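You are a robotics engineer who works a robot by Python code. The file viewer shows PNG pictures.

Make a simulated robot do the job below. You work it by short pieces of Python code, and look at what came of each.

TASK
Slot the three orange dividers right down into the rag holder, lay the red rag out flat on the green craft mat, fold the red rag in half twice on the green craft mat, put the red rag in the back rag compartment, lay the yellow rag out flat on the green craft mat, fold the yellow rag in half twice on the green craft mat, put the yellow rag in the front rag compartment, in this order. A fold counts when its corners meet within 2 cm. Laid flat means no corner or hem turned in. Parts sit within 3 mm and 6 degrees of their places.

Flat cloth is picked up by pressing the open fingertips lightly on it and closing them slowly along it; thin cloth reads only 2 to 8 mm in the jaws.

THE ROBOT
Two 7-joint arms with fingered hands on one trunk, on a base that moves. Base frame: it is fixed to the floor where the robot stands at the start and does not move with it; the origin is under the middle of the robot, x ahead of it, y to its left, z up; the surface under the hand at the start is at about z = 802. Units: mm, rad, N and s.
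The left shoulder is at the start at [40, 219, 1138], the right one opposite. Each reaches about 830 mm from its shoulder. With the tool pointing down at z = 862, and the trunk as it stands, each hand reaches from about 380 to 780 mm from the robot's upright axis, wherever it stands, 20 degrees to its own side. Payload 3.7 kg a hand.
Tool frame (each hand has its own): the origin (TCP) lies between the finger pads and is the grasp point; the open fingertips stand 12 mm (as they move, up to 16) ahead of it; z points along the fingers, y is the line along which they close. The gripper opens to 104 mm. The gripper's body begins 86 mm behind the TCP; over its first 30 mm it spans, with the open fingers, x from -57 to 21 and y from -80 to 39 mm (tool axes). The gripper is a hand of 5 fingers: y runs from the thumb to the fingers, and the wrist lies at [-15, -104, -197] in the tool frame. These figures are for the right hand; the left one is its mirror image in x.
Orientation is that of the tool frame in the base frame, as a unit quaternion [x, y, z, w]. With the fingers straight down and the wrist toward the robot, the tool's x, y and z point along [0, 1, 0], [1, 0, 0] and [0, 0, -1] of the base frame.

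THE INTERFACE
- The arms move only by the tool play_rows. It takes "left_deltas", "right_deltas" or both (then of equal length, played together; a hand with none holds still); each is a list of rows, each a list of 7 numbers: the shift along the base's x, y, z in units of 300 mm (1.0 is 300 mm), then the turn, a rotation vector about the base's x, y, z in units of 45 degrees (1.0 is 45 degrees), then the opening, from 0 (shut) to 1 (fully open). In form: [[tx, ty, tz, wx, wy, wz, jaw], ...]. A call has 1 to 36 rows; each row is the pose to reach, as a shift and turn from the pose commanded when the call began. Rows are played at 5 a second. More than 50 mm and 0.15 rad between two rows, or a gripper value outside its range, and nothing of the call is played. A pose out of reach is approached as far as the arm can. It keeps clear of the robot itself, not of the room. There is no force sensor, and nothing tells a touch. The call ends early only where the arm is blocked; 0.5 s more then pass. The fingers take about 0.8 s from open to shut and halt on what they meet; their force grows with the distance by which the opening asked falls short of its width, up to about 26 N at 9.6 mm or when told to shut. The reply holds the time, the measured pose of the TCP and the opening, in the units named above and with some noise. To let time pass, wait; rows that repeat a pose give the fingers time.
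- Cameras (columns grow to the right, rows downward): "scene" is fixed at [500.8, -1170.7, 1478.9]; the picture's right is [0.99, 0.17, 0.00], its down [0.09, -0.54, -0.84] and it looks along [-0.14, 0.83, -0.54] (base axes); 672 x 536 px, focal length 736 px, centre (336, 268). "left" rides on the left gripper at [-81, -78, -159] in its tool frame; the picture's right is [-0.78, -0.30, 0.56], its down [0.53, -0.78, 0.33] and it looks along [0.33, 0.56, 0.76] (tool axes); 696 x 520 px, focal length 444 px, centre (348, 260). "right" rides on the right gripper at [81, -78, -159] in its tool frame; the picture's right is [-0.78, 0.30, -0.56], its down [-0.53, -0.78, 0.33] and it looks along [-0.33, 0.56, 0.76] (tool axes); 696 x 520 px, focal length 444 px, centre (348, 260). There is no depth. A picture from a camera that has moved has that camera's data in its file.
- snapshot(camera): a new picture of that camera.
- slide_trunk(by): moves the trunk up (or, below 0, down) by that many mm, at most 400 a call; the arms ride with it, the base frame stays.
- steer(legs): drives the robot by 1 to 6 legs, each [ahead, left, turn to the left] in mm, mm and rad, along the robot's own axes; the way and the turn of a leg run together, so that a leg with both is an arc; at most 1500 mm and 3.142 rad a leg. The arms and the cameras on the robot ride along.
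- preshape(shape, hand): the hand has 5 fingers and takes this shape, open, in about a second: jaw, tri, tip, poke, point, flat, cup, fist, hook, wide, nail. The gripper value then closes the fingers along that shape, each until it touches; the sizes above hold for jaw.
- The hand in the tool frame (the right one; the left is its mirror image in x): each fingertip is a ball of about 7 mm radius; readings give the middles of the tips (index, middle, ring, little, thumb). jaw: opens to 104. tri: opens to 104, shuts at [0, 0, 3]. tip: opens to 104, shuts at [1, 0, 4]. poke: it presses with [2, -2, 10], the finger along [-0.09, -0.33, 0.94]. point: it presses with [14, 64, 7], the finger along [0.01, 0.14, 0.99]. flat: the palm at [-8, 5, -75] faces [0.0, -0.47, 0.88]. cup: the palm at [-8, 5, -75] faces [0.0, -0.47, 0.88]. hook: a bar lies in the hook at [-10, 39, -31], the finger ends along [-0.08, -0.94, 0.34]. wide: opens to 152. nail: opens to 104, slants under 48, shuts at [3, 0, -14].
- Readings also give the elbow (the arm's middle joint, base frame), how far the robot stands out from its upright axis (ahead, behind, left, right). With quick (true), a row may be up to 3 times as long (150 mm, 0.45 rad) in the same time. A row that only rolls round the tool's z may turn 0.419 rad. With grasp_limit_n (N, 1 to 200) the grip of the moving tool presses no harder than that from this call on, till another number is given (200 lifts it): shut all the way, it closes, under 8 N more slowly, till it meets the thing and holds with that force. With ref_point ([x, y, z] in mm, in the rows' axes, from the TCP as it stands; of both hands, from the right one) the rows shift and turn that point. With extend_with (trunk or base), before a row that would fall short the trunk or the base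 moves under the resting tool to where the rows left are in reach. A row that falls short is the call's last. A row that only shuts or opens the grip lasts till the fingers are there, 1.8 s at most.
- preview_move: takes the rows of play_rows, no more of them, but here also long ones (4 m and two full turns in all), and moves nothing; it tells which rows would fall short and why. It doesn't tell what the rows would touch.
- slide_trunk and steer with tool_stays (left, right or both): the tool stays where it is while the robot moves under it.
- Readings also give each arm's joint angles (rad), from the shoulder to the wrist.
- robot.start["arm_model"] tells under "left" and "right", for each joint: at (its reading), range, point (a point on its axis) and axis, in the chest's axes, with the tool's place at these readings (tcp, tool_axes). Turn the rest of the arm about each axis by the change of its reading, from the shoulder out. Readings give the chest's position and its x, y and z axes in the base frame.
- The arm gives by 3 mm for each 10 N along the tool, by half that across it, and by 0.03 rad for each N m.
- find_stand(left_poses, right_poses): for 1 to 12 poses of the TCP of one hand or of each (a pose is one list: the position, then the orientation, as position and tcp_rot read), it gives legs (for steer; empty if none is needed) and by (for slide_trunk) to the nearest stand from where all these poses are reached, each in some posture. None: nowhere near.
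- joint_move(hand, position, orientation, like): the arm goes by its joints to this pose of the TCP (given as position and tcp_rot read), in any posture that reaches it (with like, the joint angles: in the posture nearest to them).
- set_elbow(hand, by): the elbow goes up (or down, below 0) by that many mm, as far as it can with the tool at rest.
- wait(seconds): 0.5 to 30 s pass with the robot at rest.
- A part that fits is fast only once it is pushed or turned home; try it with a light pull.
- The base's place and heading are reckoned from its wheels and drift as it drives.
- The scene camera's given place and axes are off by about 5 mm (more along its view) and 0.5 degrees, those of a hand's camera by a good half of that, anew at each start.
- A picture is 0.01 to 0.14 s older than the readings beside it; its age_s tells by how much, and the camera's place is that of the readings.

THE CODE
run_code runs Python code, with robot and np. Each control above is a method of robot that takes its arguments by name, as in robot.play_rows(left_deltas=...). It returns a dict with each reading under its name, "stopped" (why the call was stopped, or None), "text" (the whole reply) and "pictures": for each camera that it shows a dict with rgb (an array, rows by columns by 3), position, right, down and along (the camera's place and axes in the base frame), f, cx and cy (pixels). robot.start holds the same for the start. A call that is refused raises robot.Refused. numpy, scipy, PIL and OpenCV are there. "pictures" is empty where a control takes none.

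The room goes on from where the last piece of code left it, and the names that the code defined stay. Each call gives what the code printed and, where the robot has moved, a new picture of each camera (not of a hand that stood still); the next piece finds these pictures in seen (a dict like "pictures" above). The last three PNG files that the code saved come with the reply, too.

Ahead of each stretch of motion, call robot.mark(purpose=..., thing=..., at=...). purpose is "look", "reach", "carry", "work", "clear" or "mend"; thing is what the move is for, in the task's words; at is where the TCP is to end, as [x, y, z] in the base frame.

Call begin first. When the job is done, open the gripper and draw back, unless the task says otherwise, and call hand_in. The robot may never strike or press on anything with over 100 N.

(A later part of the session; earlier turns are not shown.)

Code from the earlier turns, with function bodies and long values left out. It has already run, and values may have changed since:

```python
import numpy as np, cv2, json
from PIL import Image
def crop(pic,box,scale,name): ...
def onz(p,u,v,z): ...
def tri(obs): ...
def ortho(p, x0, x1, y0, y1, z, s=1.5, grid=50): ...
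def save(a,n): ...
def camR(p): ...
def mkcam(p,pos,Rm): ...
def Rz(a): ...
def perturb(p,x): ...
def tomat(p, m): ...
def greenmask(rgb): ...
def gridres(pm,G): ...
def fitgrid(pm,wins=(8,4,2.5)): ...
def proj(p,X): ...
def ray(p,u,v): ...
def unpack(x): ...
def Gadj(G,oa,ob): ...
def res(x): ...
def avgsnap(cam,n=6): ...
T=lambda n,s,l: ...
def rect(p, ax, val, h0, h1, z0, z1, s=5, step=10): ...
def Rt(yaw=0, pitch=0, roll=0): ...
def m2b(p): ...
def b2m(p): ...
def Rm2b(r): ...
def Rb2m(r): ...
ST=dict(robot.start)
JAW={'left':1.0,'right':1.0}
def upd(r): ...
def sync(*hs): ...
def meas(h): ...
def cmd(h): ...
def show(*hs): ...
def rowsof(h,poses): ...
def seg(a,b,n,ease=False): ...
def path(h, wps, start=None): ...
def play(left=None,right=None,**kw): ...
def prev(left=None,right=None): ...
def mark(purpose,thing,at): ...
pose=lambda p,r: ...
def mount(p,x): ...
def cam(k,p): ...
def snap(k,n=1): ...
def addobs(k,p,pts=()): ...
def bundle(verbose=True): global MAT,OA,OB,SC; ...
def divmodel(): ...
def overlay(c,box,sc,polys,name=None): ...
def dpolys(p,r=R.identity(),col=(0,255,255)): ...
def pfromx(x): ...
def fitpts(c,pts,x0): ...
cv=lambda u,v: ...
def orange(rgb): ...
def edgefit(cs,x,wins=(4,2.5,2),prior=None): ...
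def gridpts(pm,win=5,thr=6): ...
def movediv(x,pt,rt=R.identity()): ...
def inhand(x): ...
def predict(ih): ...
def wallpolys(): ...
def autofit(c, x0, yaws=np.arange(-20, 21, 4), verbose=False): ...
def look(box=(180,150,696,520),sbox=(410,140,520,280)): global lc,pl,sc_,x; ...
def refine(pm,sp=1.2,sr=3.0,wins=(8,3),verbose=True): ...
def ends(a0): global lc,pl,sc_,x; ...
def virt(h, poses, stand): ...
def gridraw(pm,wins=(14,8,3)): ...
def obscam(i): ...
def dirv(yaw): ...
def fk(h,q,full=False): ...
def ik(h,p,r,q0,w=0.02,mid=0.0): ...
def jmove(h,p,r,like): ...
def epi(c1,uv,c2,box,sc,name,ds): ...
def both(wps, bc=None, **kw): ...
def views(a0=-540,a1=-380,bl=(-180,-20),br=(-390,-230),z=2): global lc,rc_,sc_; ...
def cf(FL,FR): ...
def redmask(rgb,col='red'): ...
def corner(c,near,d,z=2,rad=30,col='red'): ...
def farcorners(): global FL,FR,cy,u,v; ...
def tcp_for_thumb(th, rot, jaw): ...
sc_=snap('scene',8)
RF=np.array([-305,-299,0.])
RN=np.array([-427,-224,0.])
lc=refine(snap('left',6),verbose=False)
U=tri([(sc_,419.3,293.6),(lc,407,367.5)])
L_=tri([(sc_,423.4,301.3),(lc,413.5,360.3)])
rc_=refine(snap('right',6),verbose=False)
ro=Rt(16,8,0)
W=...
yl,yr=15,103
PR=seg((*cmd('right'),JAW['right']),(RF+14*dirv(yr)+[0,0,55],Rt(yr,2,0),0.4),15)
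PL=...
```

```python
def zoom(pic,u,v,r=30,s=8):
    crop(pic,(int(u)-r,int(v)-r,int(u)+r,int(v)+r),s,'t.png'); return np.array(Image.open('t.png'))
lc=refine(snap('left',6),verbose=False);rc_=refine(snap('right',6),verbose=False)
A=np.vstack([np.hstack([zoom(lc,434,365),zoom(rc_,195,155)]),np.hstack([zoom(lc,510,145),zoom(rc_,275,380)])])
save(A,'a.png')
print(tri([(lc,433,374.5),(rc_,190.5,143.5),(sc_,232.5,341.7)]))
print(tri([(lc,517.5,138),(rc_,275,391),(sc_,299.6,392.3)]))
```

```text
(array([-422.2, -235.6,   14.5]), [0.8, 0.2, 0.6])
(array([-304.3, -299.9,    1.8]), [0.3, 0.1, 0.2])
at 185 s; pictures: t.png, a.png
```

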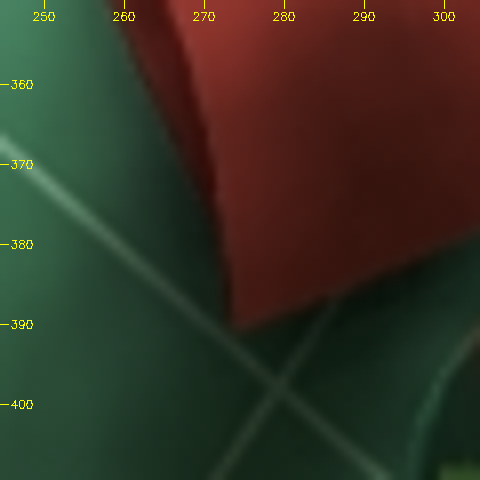

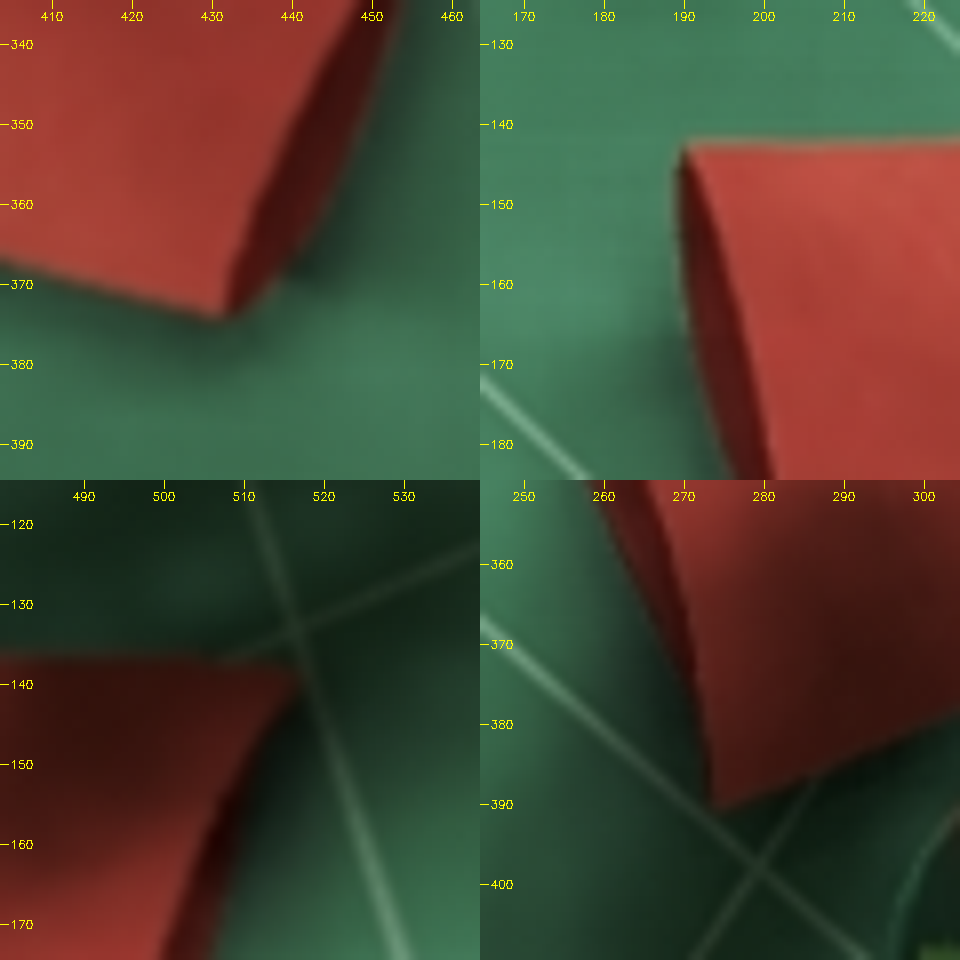

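```python
RN=np.array([-422.2,-235.6,0.]);RF=np.array([-304.3,-299.9,0.])
dl,dr=dirv(yl),dirv(yr)
def scoop(T,dv,ro,zc,sj,off=np.zeros(3)):
    return [(tcp_for_thumb(T+s*dv+[0,0,zc],ro,j)+off,ro,j) for s,j in sj]
for pi in (16,12,8):
    rl=Rt(yl,pi,0)
    SL=scoop(RN,dl,rl,9.5,((-16,0.32),(-12,0.31),(-8,0.29),(-4,0.26),(0,0.22),(3,0.18),(6,0.14),(8,0.11)),np.array([0.5,0,0.8]))
    PL=seg((*cmd('left'),JAW['left']),(SL[0][0]+[0,0,10],rl,0.32),3)+seg((SL[0][0]+[0,0,10],rl,0.32),SL[0],2)+SL
    t=prev(left=PL); print(pi,t[:200])
    if t.startswith('every'): break
rr=Rt(yr,4,0)
SR=[]
for s in (-13,-9,-5,-1,3,7,11,14):
    f=40-(s+13)*0.15; j=((f-s)-15)/104
    p=RF+dr*(s+8+52*j); p[2]=9+0.0
    SR.append((p+[0.3,0.6,0],rr,j))
PR=seg((*cmd('right'),JAW['right']),(SR[0][0]+[0,0,9],rr,SR[0][2]),3)+seg((SR[0][0]+[0,0,9],rr,SR[0][2]),SR[0],2)+SR
print([round(x[2],2) for x in SR],prev(left=PL,right=PR)[:500])
```

```text
16 every row is in reach
left fingertips at the last pose, as now bent (base frame): [[276.0, -376.0, 824.0], [273.0, -360.0, 824.0], [270.0, -344.0, 827.0], [265.0, -329.0, 839.0], [221.0, -381.0, 809.0
[0.37, 0.32, 0.28, 0.23, 0.19, 0.14, 0.1, 0.07] every row is in reach
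left fingertips at the last pose, as now bent (base frame): [[276.0, -376.0, 824.0], [273.0, -360.0, 824.0], [270.0, -344.0, 827.0], [265.0, -329.0, 839.0], [221.0, -381.0, 809.0]]
right fingertips at the last pose, as now bent (base frame): [[326.0, -401.0, 810.0], [343.0, -399.0, 810.0], [360.0, -395.0, 815.0], [374.0, -392.0, 827.0], [341.0, -457.0, 808.0]]
at 185 s; pictures: scene
```

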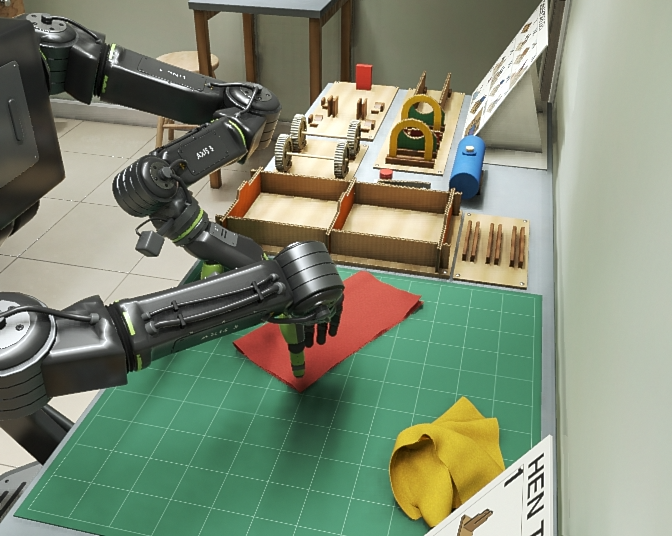

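```python
mark('reach','red rag',PR[-1][0])
play(left=PL[:-2],right=PR[:-2],grasp_limit_n=15); show()
def handzoom(name='a.png'):
    global lc,rc_
    lc=snap('left',4);rc_=snap('right',4)
    crop(lc,(290,250,470,430),4,'t.png');A=np.array(Image.open('t.png'))
    crop(rc_,(226,250,406,430),4,'t.png');B=np.array(Image.open('t.png'))
    os.remove('t.png'); save(np.hstack([A,B]),name)
import os
handzoom()
```

```text
left at [-406.35 -230.09   17.89] err [-3.    0.59  0.4 ] rot err deg [-0.26 -0.12 -0.08] gap 23.3 q [1.178, 0.283, -1.806, 2.075, 0.26, -1.944, 2.019] t 187.3
right at [-310.54 -278.26   10.29] err [-1.48 -0.88  1.29] rot err deg [-0.17 -0.23  0.41] gap 16.9 q [1.196, 0.358, -1.367, 1.14, 1.885, -1.169, -1.223] t 187.3
at 188 s; pictures: scene, right, left, a.png
```

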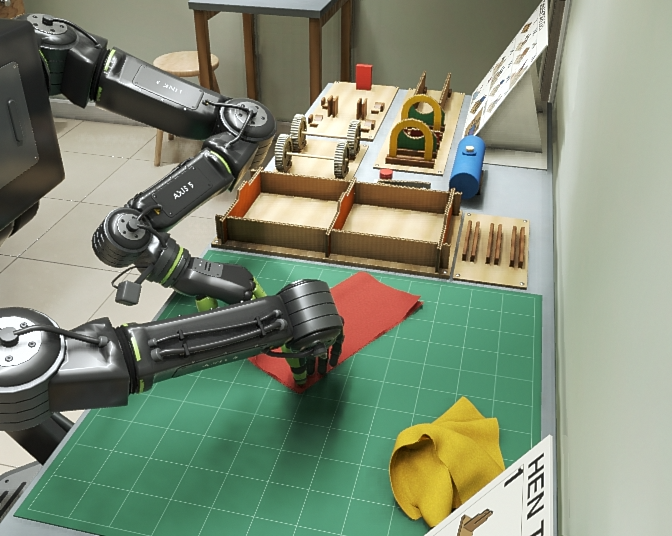

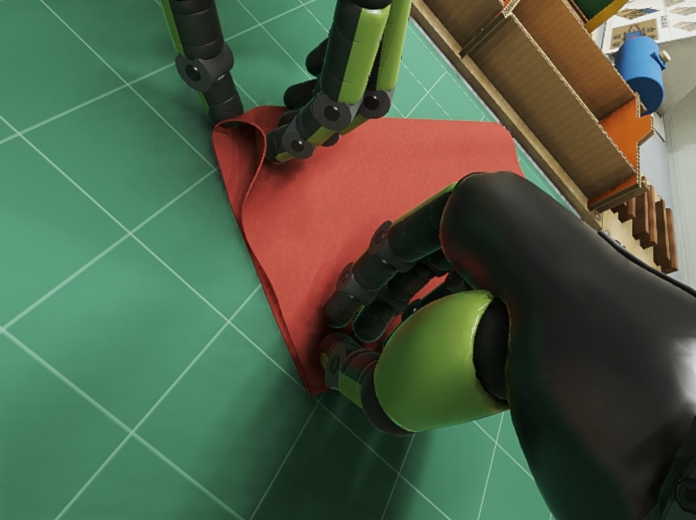

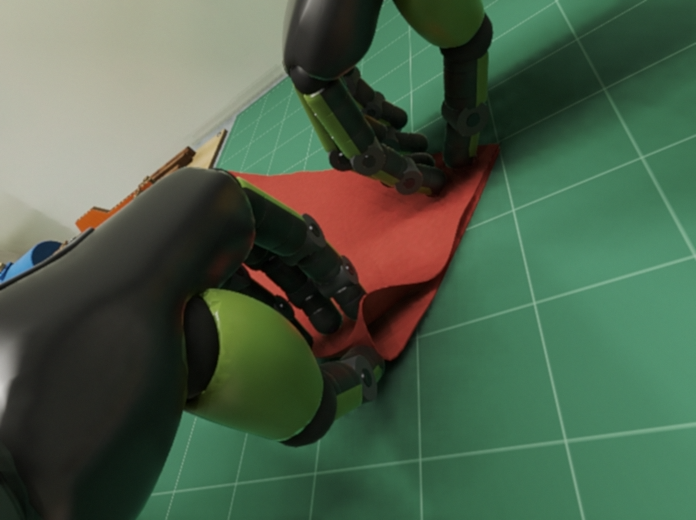

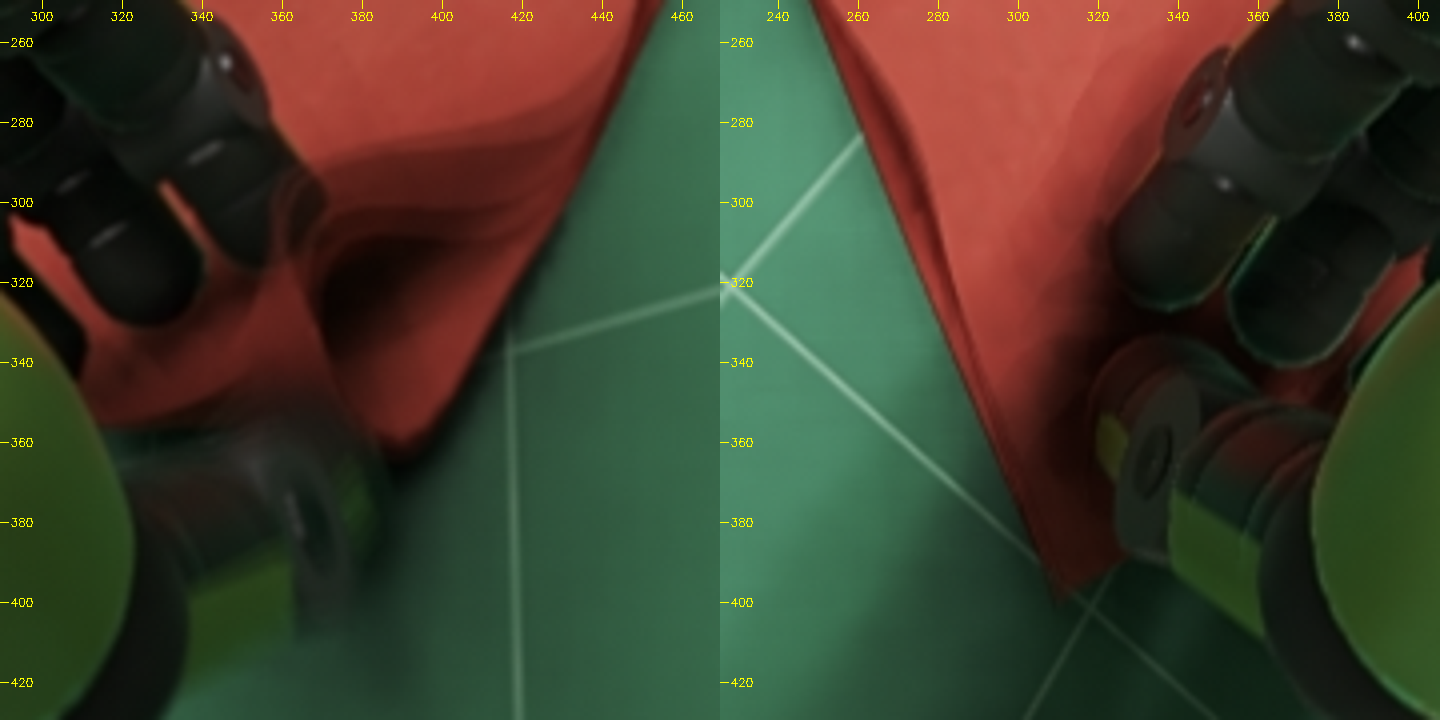

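```python
print([k for k in ST.keys()])
for k in ST:
    if 'tip' in k:
        try: print(k,np.array([b2m(np.array(x)) for x in ST[k]]).round(1))
        except Exception as e: print(k,ST[k])
handzoom(); show()
crop(lc,(390,110,520,220),7,'b.png'); crop(rc_,(190,80,330,200),7,'c.png')
```

```text
['stopped', 'text', 'clock', 'left_position', 'left_tcp_rot', 'left_finger_gap', 'left_shape', 'left_fingertips', 'left_joint angles', 'left_elbow', 'right_position', 'right_tcp_rot', 'right_finger_gap', 'right_shape', 'right_fingertips', 'right_joint angles', 'right_elbow', 'trunk travel left (down, up)', 'robot x, y, heading', 'stands out', 'chest position', 'chest axes', 'pictures', 'arm_model', "left joints allow a turn about the tool's z of", "right joints allow a turn about the tool's z of"]
left_fingertips [[-685.   142.1 -799.8]
 [-668.4  146.  -800. ]
 [-652.3  144.9 -802.7]
 [-635.9  148.5 -814.8]
 [-677.2  111.7 -800.8]]
right_fingertips [[-673.2  139.2 -801.7]
 [-690.1  140.8 -800.6]
 [-706.3  136.7 -803. ]
 [-722.2  137.8 -814.9]
 [-676.9  121.3 -803.2]]
left at [-406.35 -230.09   17.89] err [-3.    0.59  0.4 ] rot err deg [-0.26 -0.12 -0.08] gap 23.3 q [1.178, 0.283, -1.806, 2.075, 0.26, -1.944, 2.019] t 187.3
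right at [-310.54 -278.26   10.29] err [-1.48 -0.88  1.29] rot err deg [-0.17 -0.23  0.41] gap 16.9 q [1.196, 0.358, -1.367, 1.14, 1.885, -1.169, -1.223] t 187.3
at 189 s; pictures: a.png, b.png, c.png
```

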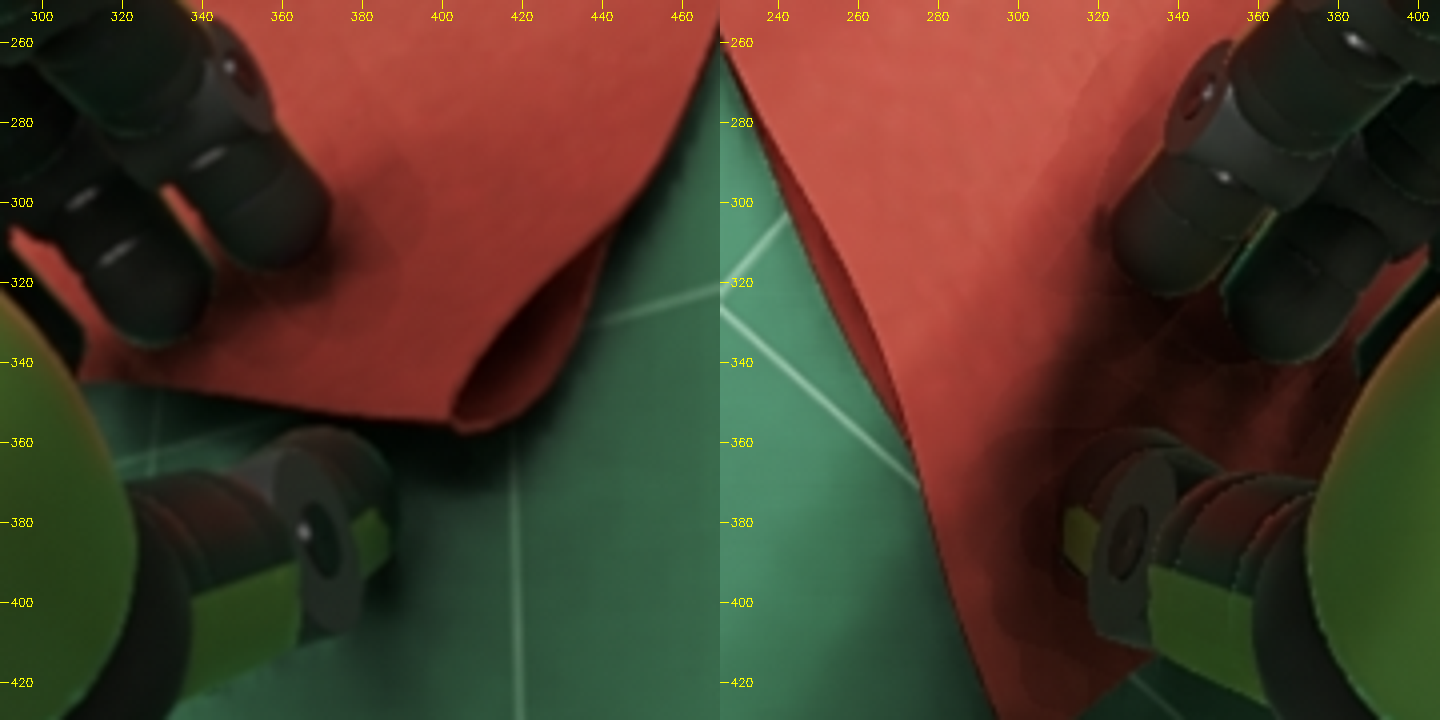

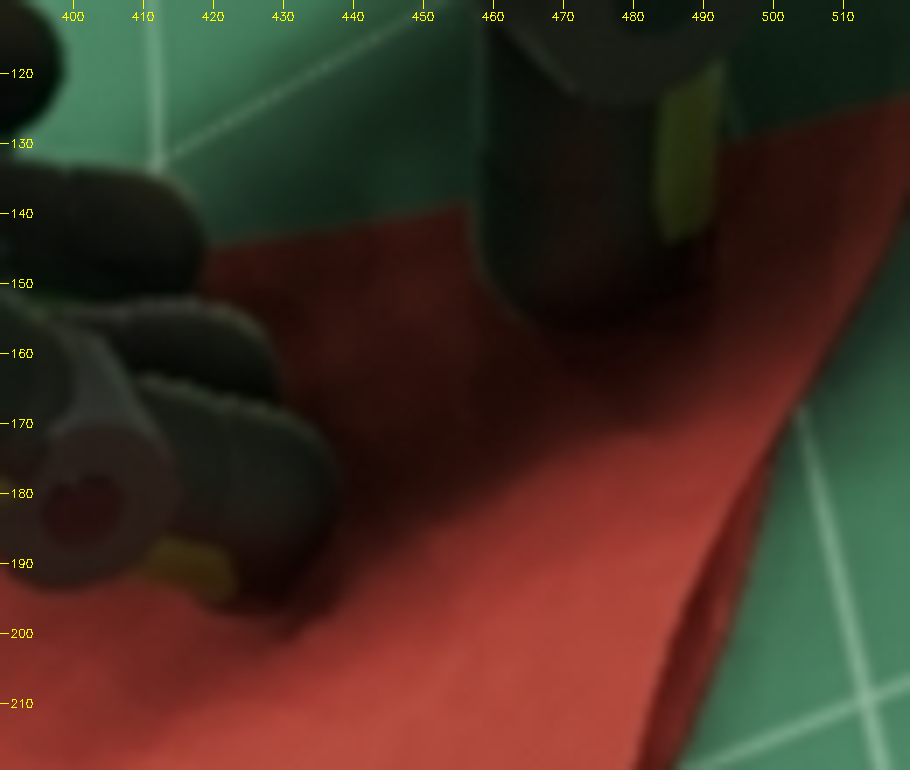

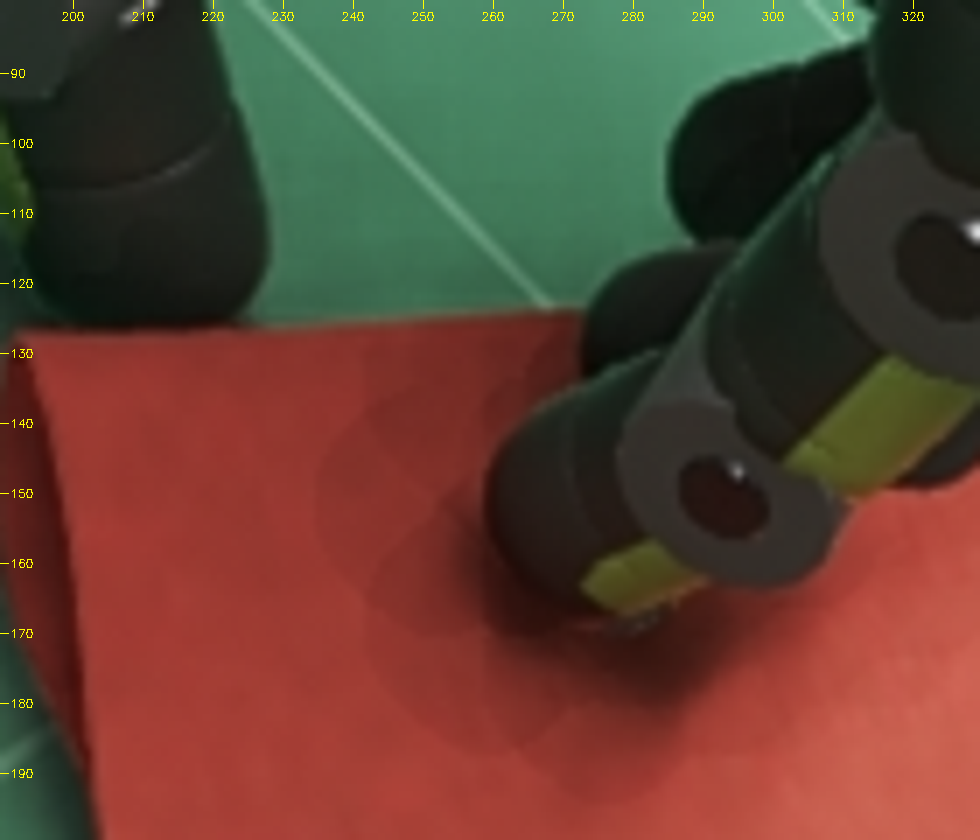

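```python
r=robot.snapshot(camera='scene'); print(r['text'][:1800]); print(ST['text'][:1500])
```

```text
taken
clock: 187.3
left_position: [244.8, -376.0, 821.1]
left_tcp_rot: [0.632, 0.763, 0.106, 0.091]
left_finger_gap: 23.3
left_shape: jaw
left_fingertips: [[-5.6, 15.7, 3.4], [11.2, 18.4, 3.2], [27.2, 16.1, 0.5], [43.8, 18.5, -11.6], [-0.1, -15.2, 2.4]]
left_joint angles: [1.178, 0.283, -1.806, 2.075, 0.26, -1.944, 2.019]
left_elbow: [180.8, -114.6, 1021.5]
right_position: [336.8, -431.1, 813.5]
right_tcp_rot: [-0.08, 0.996, 0.033, -0.001]
right_finger_gap: 16.9
right_shape: jaw
right_fingertips: [[5.9, 12.0, 1.5], [-10.8, 14.8, 2.6], [-27.3, 11.9, 0.2], [-43.1, 14.2, -11.7], [0.9, -5.6, 0.0]]
right_joint angles: [1.196, 0.358, -1.367, 1.14, 1.885, -1.169, -1.223]
right_elbow: [128.6, -711.6, 1038.5]
left joints allow a turn about the tool's z of: [1.92, -0.873]
right joints allow a turn about the tool's z of: [4.014, -0.873]
trunk travel left (down, up): [-381.0, 90.0]
robot x, y, heading: [-167.3, -374.1, -0.081]
stands out: [605.0, 355.0, 353.0, 386.0]
chest position: [-165.8, -374.5, 1143.9]
chest axes: [[0.9965, -0.0833, -0.0022], [0.0833, 0.9965, 0.0002], [0.0022, -0.0004, 1.0]]
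at 189 s; pictures: none, as the robot has not moved
```

```python
p,r_=cmd('right')
W=[(p+[0,0,14],None,0.24,14),(p+[1,-6,32],None,0.45,14)]
mark('mend','red rag',W[-1][0])
play(right=path('right',W)); show()
print(ST['left_fingertips'],ST['right_fingertips'])
views(-460,-280,(-300,-170),(-350,-220),3)
save(np.hstack([lc['rgb'],rc_['rgb']]),'c.png')
```

```text
left at [-406.43 -230.4    17.79] err [-3.08  0.28  0.3 ] rot err deg [-0.26 -0.12 -0.08] gap 18.1 q [1.178, 0.281, -1.806, 2.077, 0.26, -1.944, 2.019] t 189.6
right at [-311.07 -284.62   40.59] err [-3.01 -1.24 -0.41] rot err deg [-0.15 -0.35  0.4 ] gap 46.2 q [1.236, 0.393, -1.344, 1.201, 1.89, -1.208, -1.169] t 189.6
[[-5.4, 16.1, 4.3], [11.6, 16.8, 4.2], [27.8, 16.2, 1.2], [42.5, 18.7, -12.3], [-0.3, -16.6, 2.9]] [[5.4, 30.1, 4.0], [-11.4, 30.8, 3.8], [-28.1, 30.7, -0.6], [-41.9, 32.6, -12.7], [-0.6, -31.9, 3.4]]
at 190 s; pictures: scene, right, left, a.png, b.png, c.png
```

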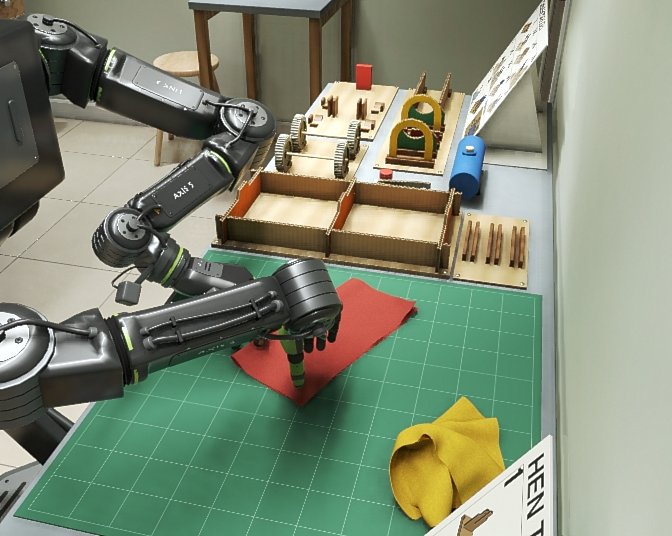

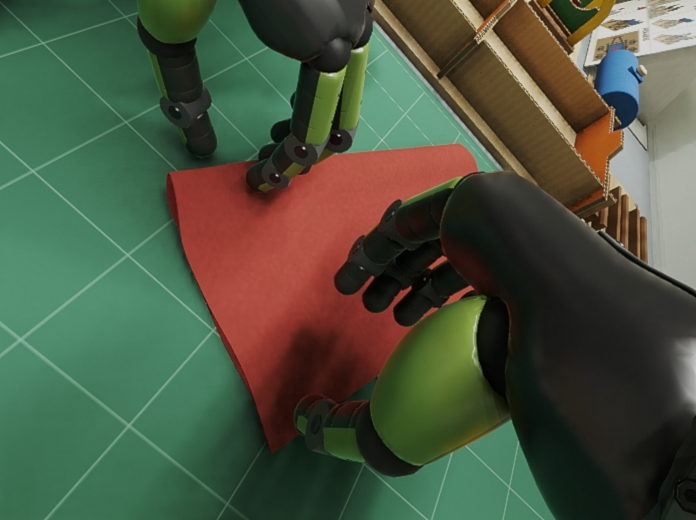

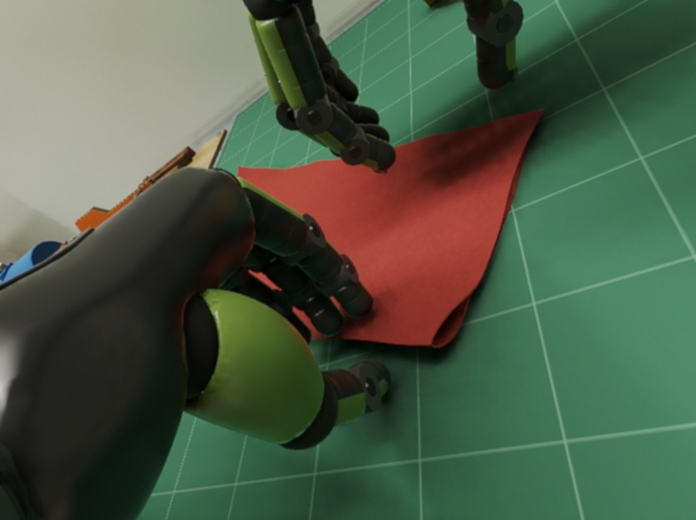

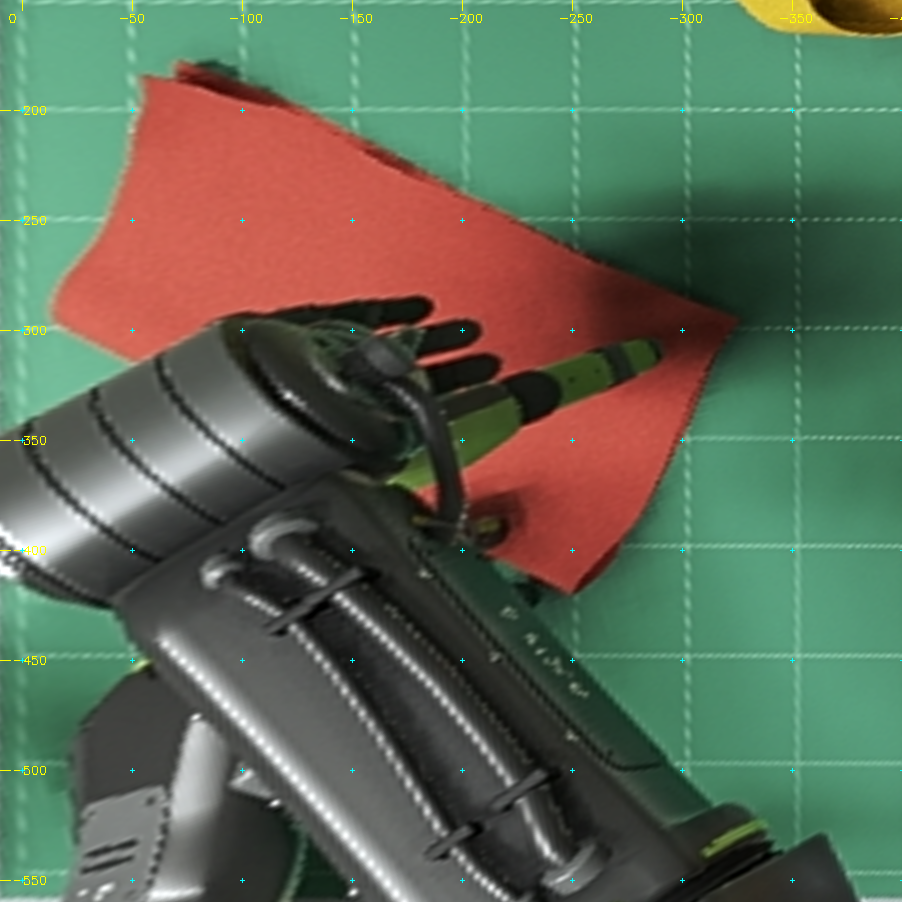

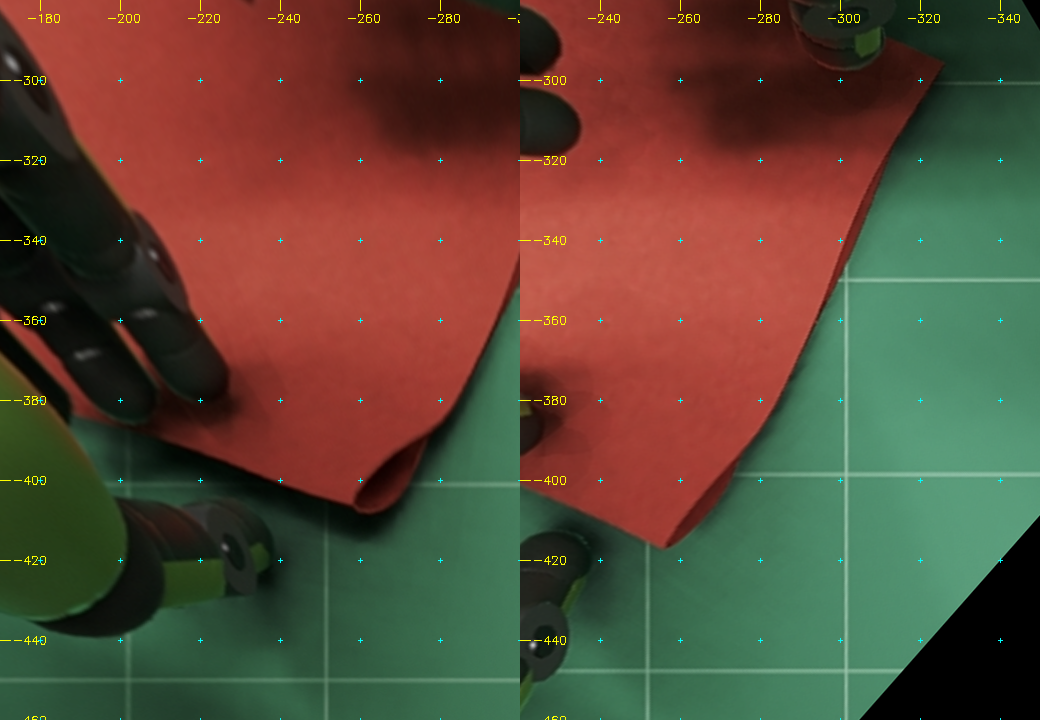

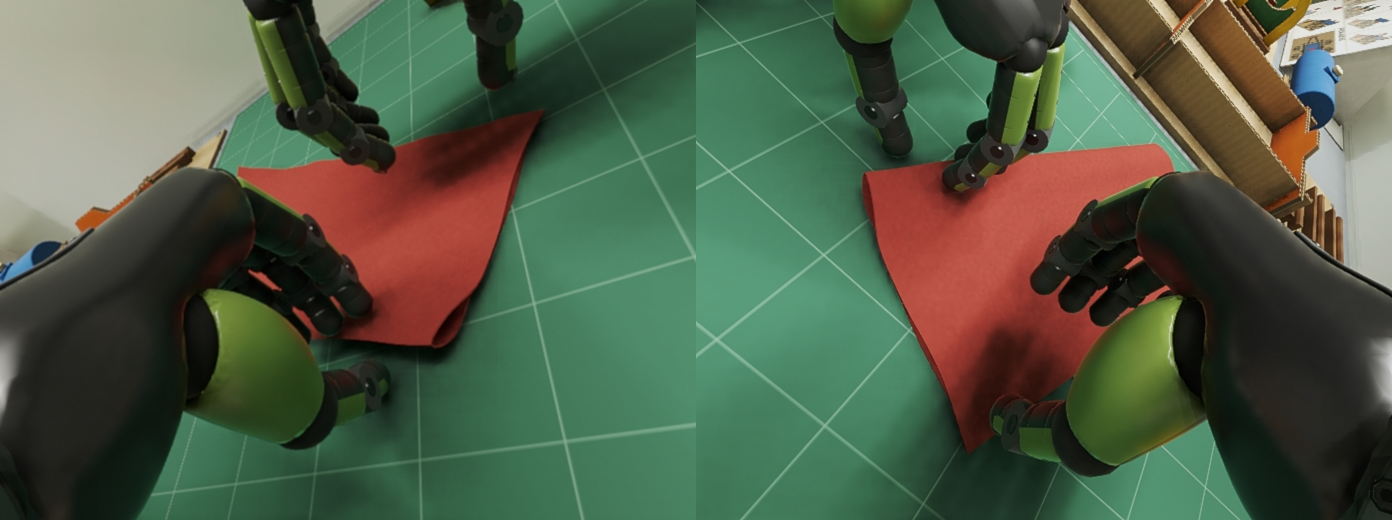

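```python
lc=refine(snap('left',6),verbose=False);rc_=refine(snap('right',6),verbose=False);sc_=snap('scene',6)
A=np.vstack([np.hstack([zoom(lc,445,330),zoom(rc_,175,190),zoom(sc_,240,360,30,8)]),np.hstack([zoom(lc,530,120),zoom(rc_,272,440),zoom(sc_,300,400)])])
os.remove('t.png');save(A,'a.png')
print(tri([(lc,432,345),(rc_,168,173),(sc_,231.5,355.5)]))
print(tri([(lc,543,110),(rc_,272,453),(sc_,300.5,406)]))
```

```text
(array([-413.4, -264.3,   14.2]), [0.4, 0.6, 0.8])
(array([-295.6, -325.1,    2.2]), [0.3, 0.4, 0.3])
at 190 s; pictures: a.png
```

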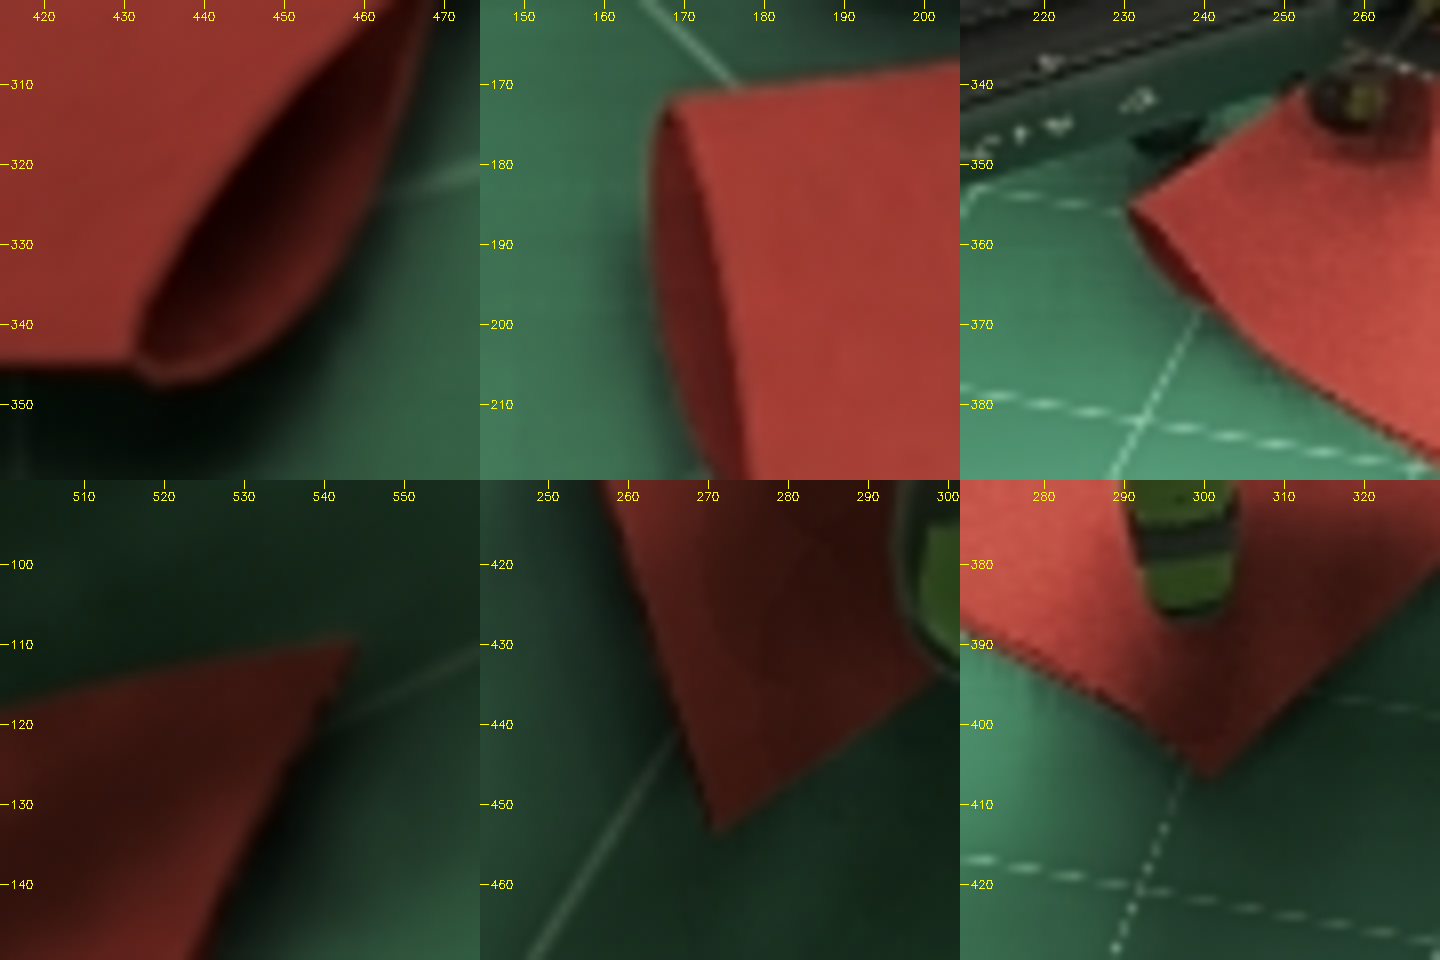

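```python
RN=np.array([-413.4,-264.3,0.]);RF=np.array([-295.6,-325.1,0.])
yl=14; dl=dirv(yl); nl=dirv(yl+90)
for pi in (22,19,16):
    rl=Rt(yl,pi,0)
    SL=scoop(RN+4*nl,dl,rl,8,((-14,0.25),(-9,0.22),(-4,0.17),(0,0.12),(3,0.07),(5.5,0.02)),np.array([2,0,0.3]))
    PL=path('left',[(SL[0][0]+[0,12,9],rl,0.25,14),(SL[0][0]+[0,0,6],rl,0.25,14)])+SL
    l=(SL[-1][0]+1.5*dl+[0,0,0.5],rl,0.0); PL+=[l]*3
    t=prev(left=PL); print(pi,t[:200])
    if t.startswith('every'): break
mark('reach','red rag',l[0])
play(left=PL,grasp_limit_n=9); show('left'); print(ST['left_fingertips'])
handzoom(); crop(rc_,(130,110,300,250),6,'b.png')
```

```text
22 every row is in reach
left fingertips at the last pose, as now bent (base frame): [[266.0, -406.0, 820.0], [264.0, -389.0, 820.0], [260.0, -372.0, 823.0], [255.0, -358.0, 836.0], [235.0, -405.0, 809.0
left at [-398.39 -256.38   15.29] err [-0.04  0.55  0.79] rot err deg [-0.11  0.23 -0.04] gap 0.0 q [1.251, 0.148, -1.932, 1.991, 0.264, -1.965, 2.129] t 192.5
[[-6.7, 5.2, 4.6], [10.3, 4.9, 4.9], [27.5, -0.1, 1.2], [41.7, 1.5, -11.6], [-0.8, -9.1, 4.1]]
at 192 s; pictures: scene, left, a.png, b.png
```

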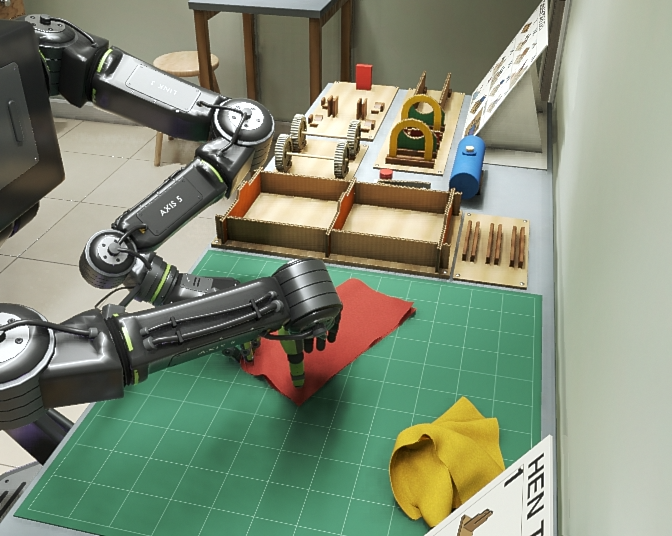

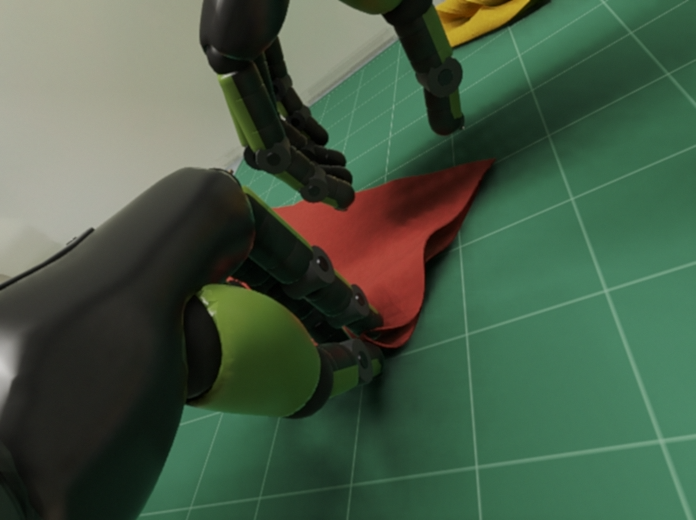

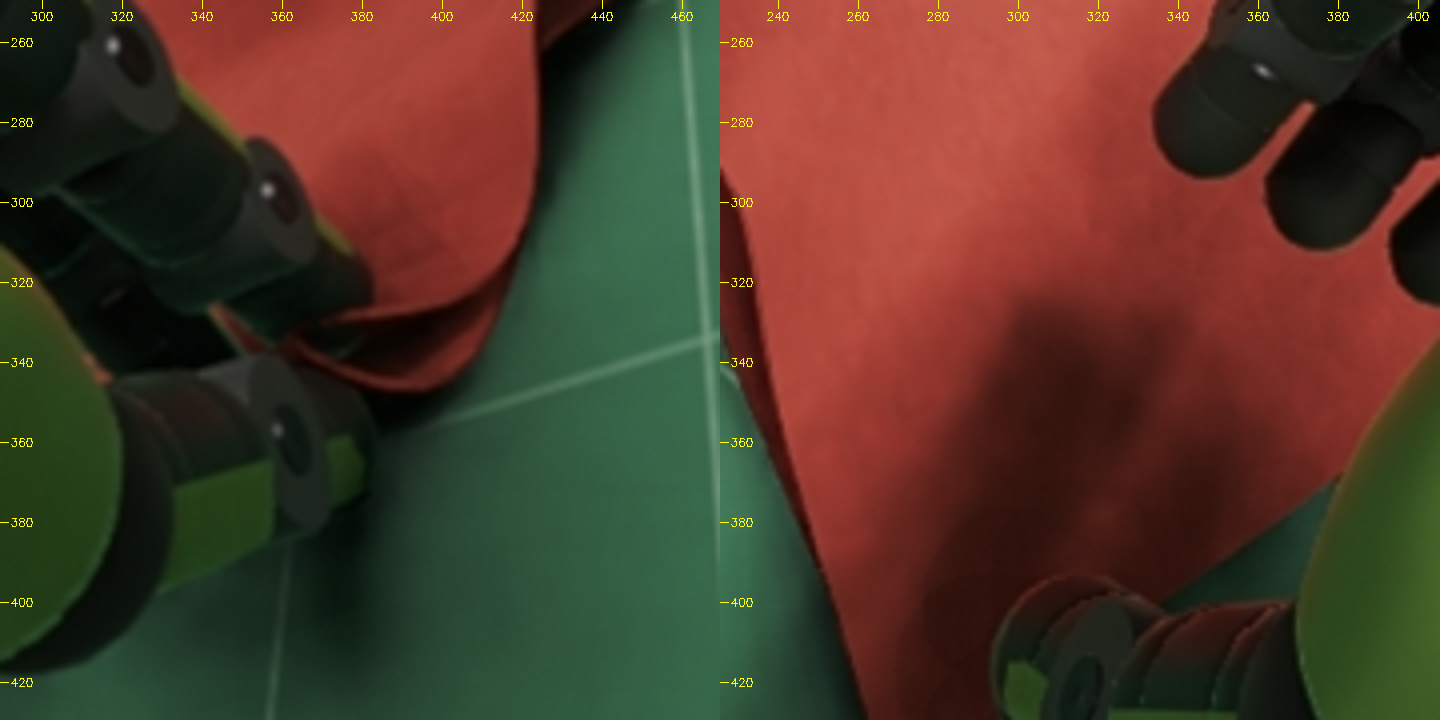

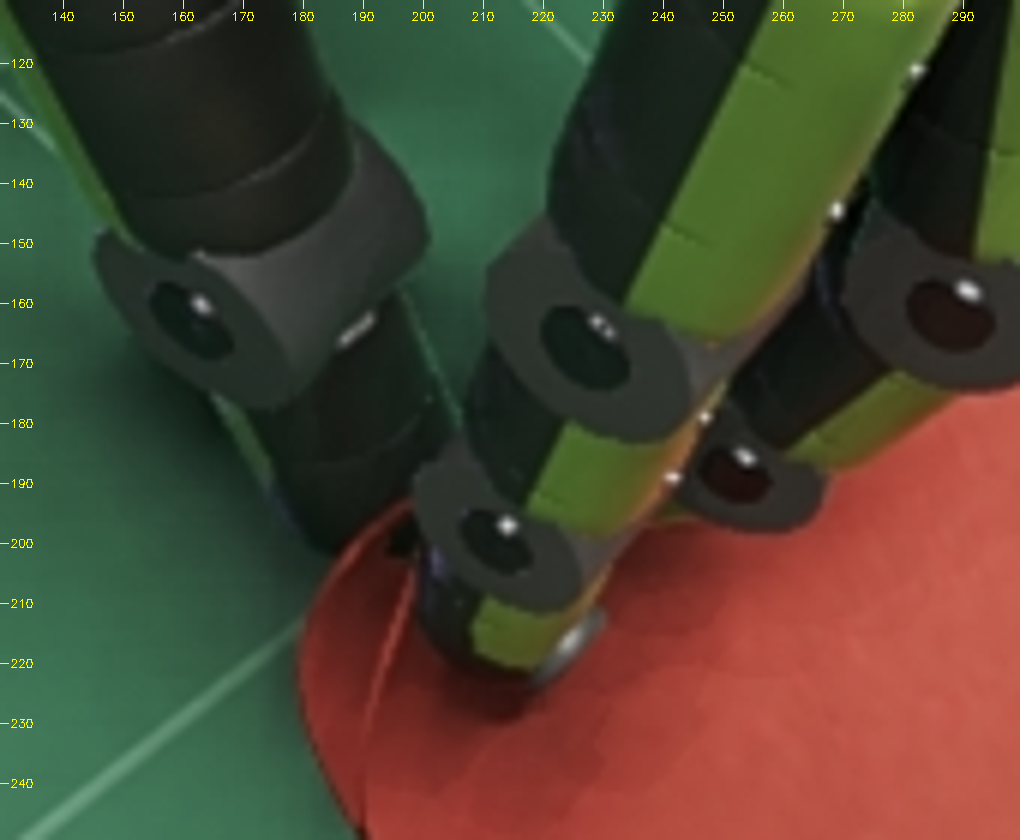

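```python
u_=dirv(-24);v_=dirv(66)
gl=RF-98*u_+15*v_+[0,0,66]
rr=Rt(78,20,6)
pr=tcp_for_thumb(RF-38*u_-26*v_+[0,0,22],rr,0.3)
PR=seg((*cmd('right'),JAW['right']),(pr,rr,0.3),6)
PL=seg((*cmd('left'),0.0),(cmd('left')[0]+[2,-1,14],rl,0.0),2)+seg((cmd('left')[0]+[2,-1,14],rl,0.0),(gl,rl,0.0),4)
print(gl,pr,prev(left=PL,right=PR)[:200])
mark('work','red rag',gl)
play(left=PL,right=PR); show()
lc=refine(snap('left',4),verbose=False);rc_=refine(snap('right',4),verbose=False);sc_=snap('scene',4)
crop(sc_,(220,310,350,430),8,'a.png')
```

```text
[-379.03 -271.54   66.  ] [-336.2  -312.59   32.41] every row is in reach
left fingertips at the last pose, as now bent (base frame): [[275.0, -424.0, 866.0], [272.0, -407.0, 866.0], [263.0, -391.0, 868.0], [257.0, -378.0, 881.0], [261.0, -420.0, 862.0
left at [-381.02 -272.94   66.89] err [-2.   -1.41  0.89] rot err deg [ 0.02  0.41 -0.  ] gap 0.0 q [1.337, 0.129, -1.822, 1.99, 0.363, -1.979, 2.046] t 194.3
right at [-336.9  -315.     30.59] err [-0.7  -2.41 -1.82] rot err deg [ 0.01 -0.12  0.31] gap 32.6 q [1.0, 0.696, -1.23, 1.52, 1.976, -0.834, -0.958] t 194.3
at 194 s; pictures: scene, right, left, a.png
```

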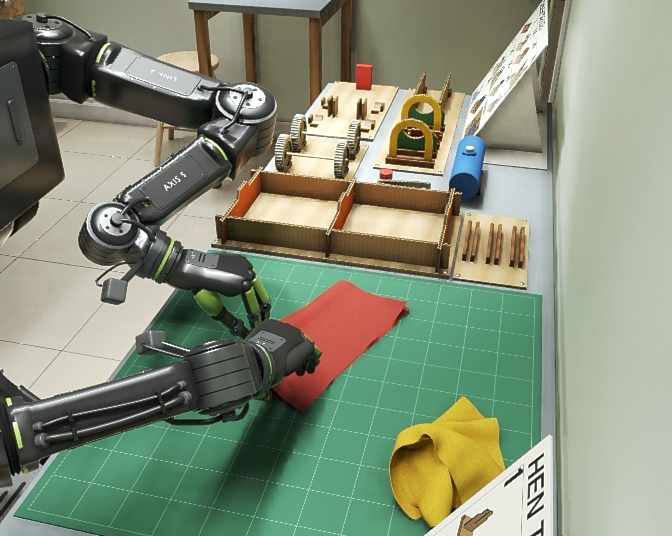

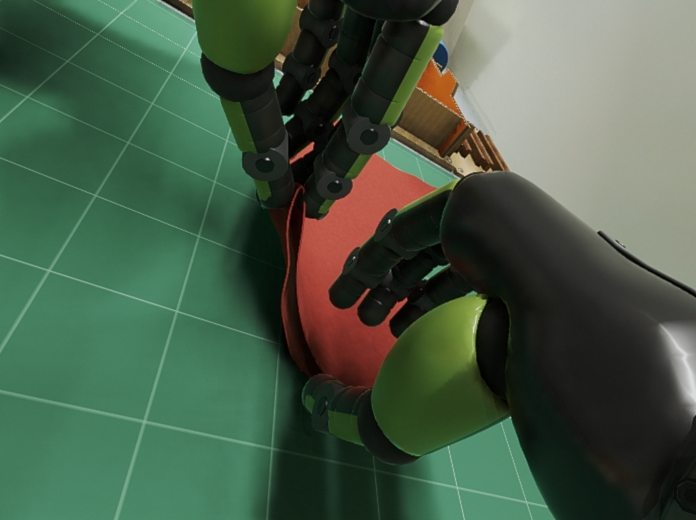

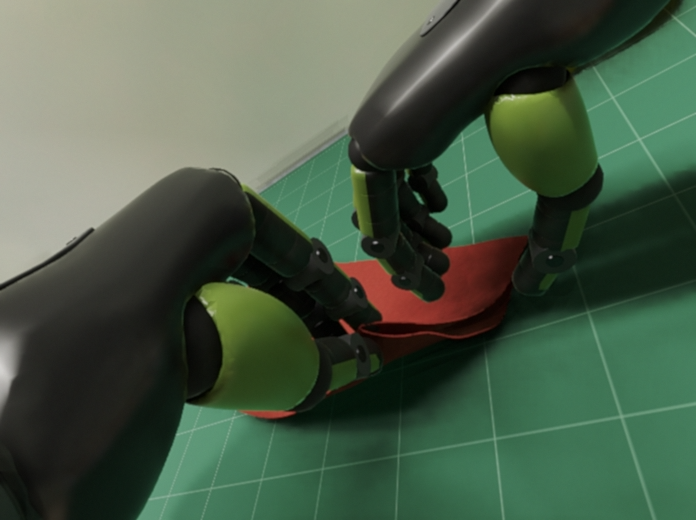

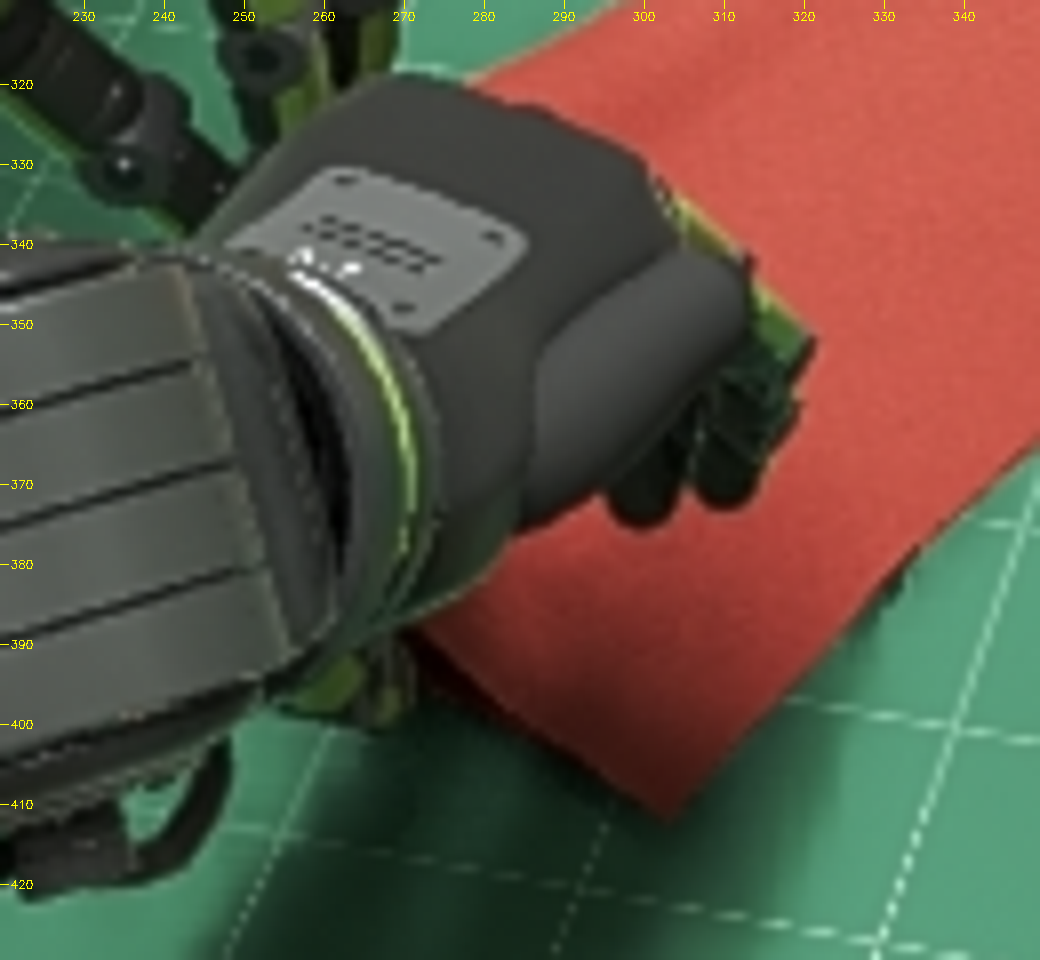

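```python
crop(lc,(340,220,560,370),5,'a.png'); crop(rc_,(250,170,380,420),4,'b.png')
print(onz(sc_,302.5,412.5,2))
```

```text
[-290.08 -335.53    2.  ]
at 194 s; pictures: a.png, b.png
```

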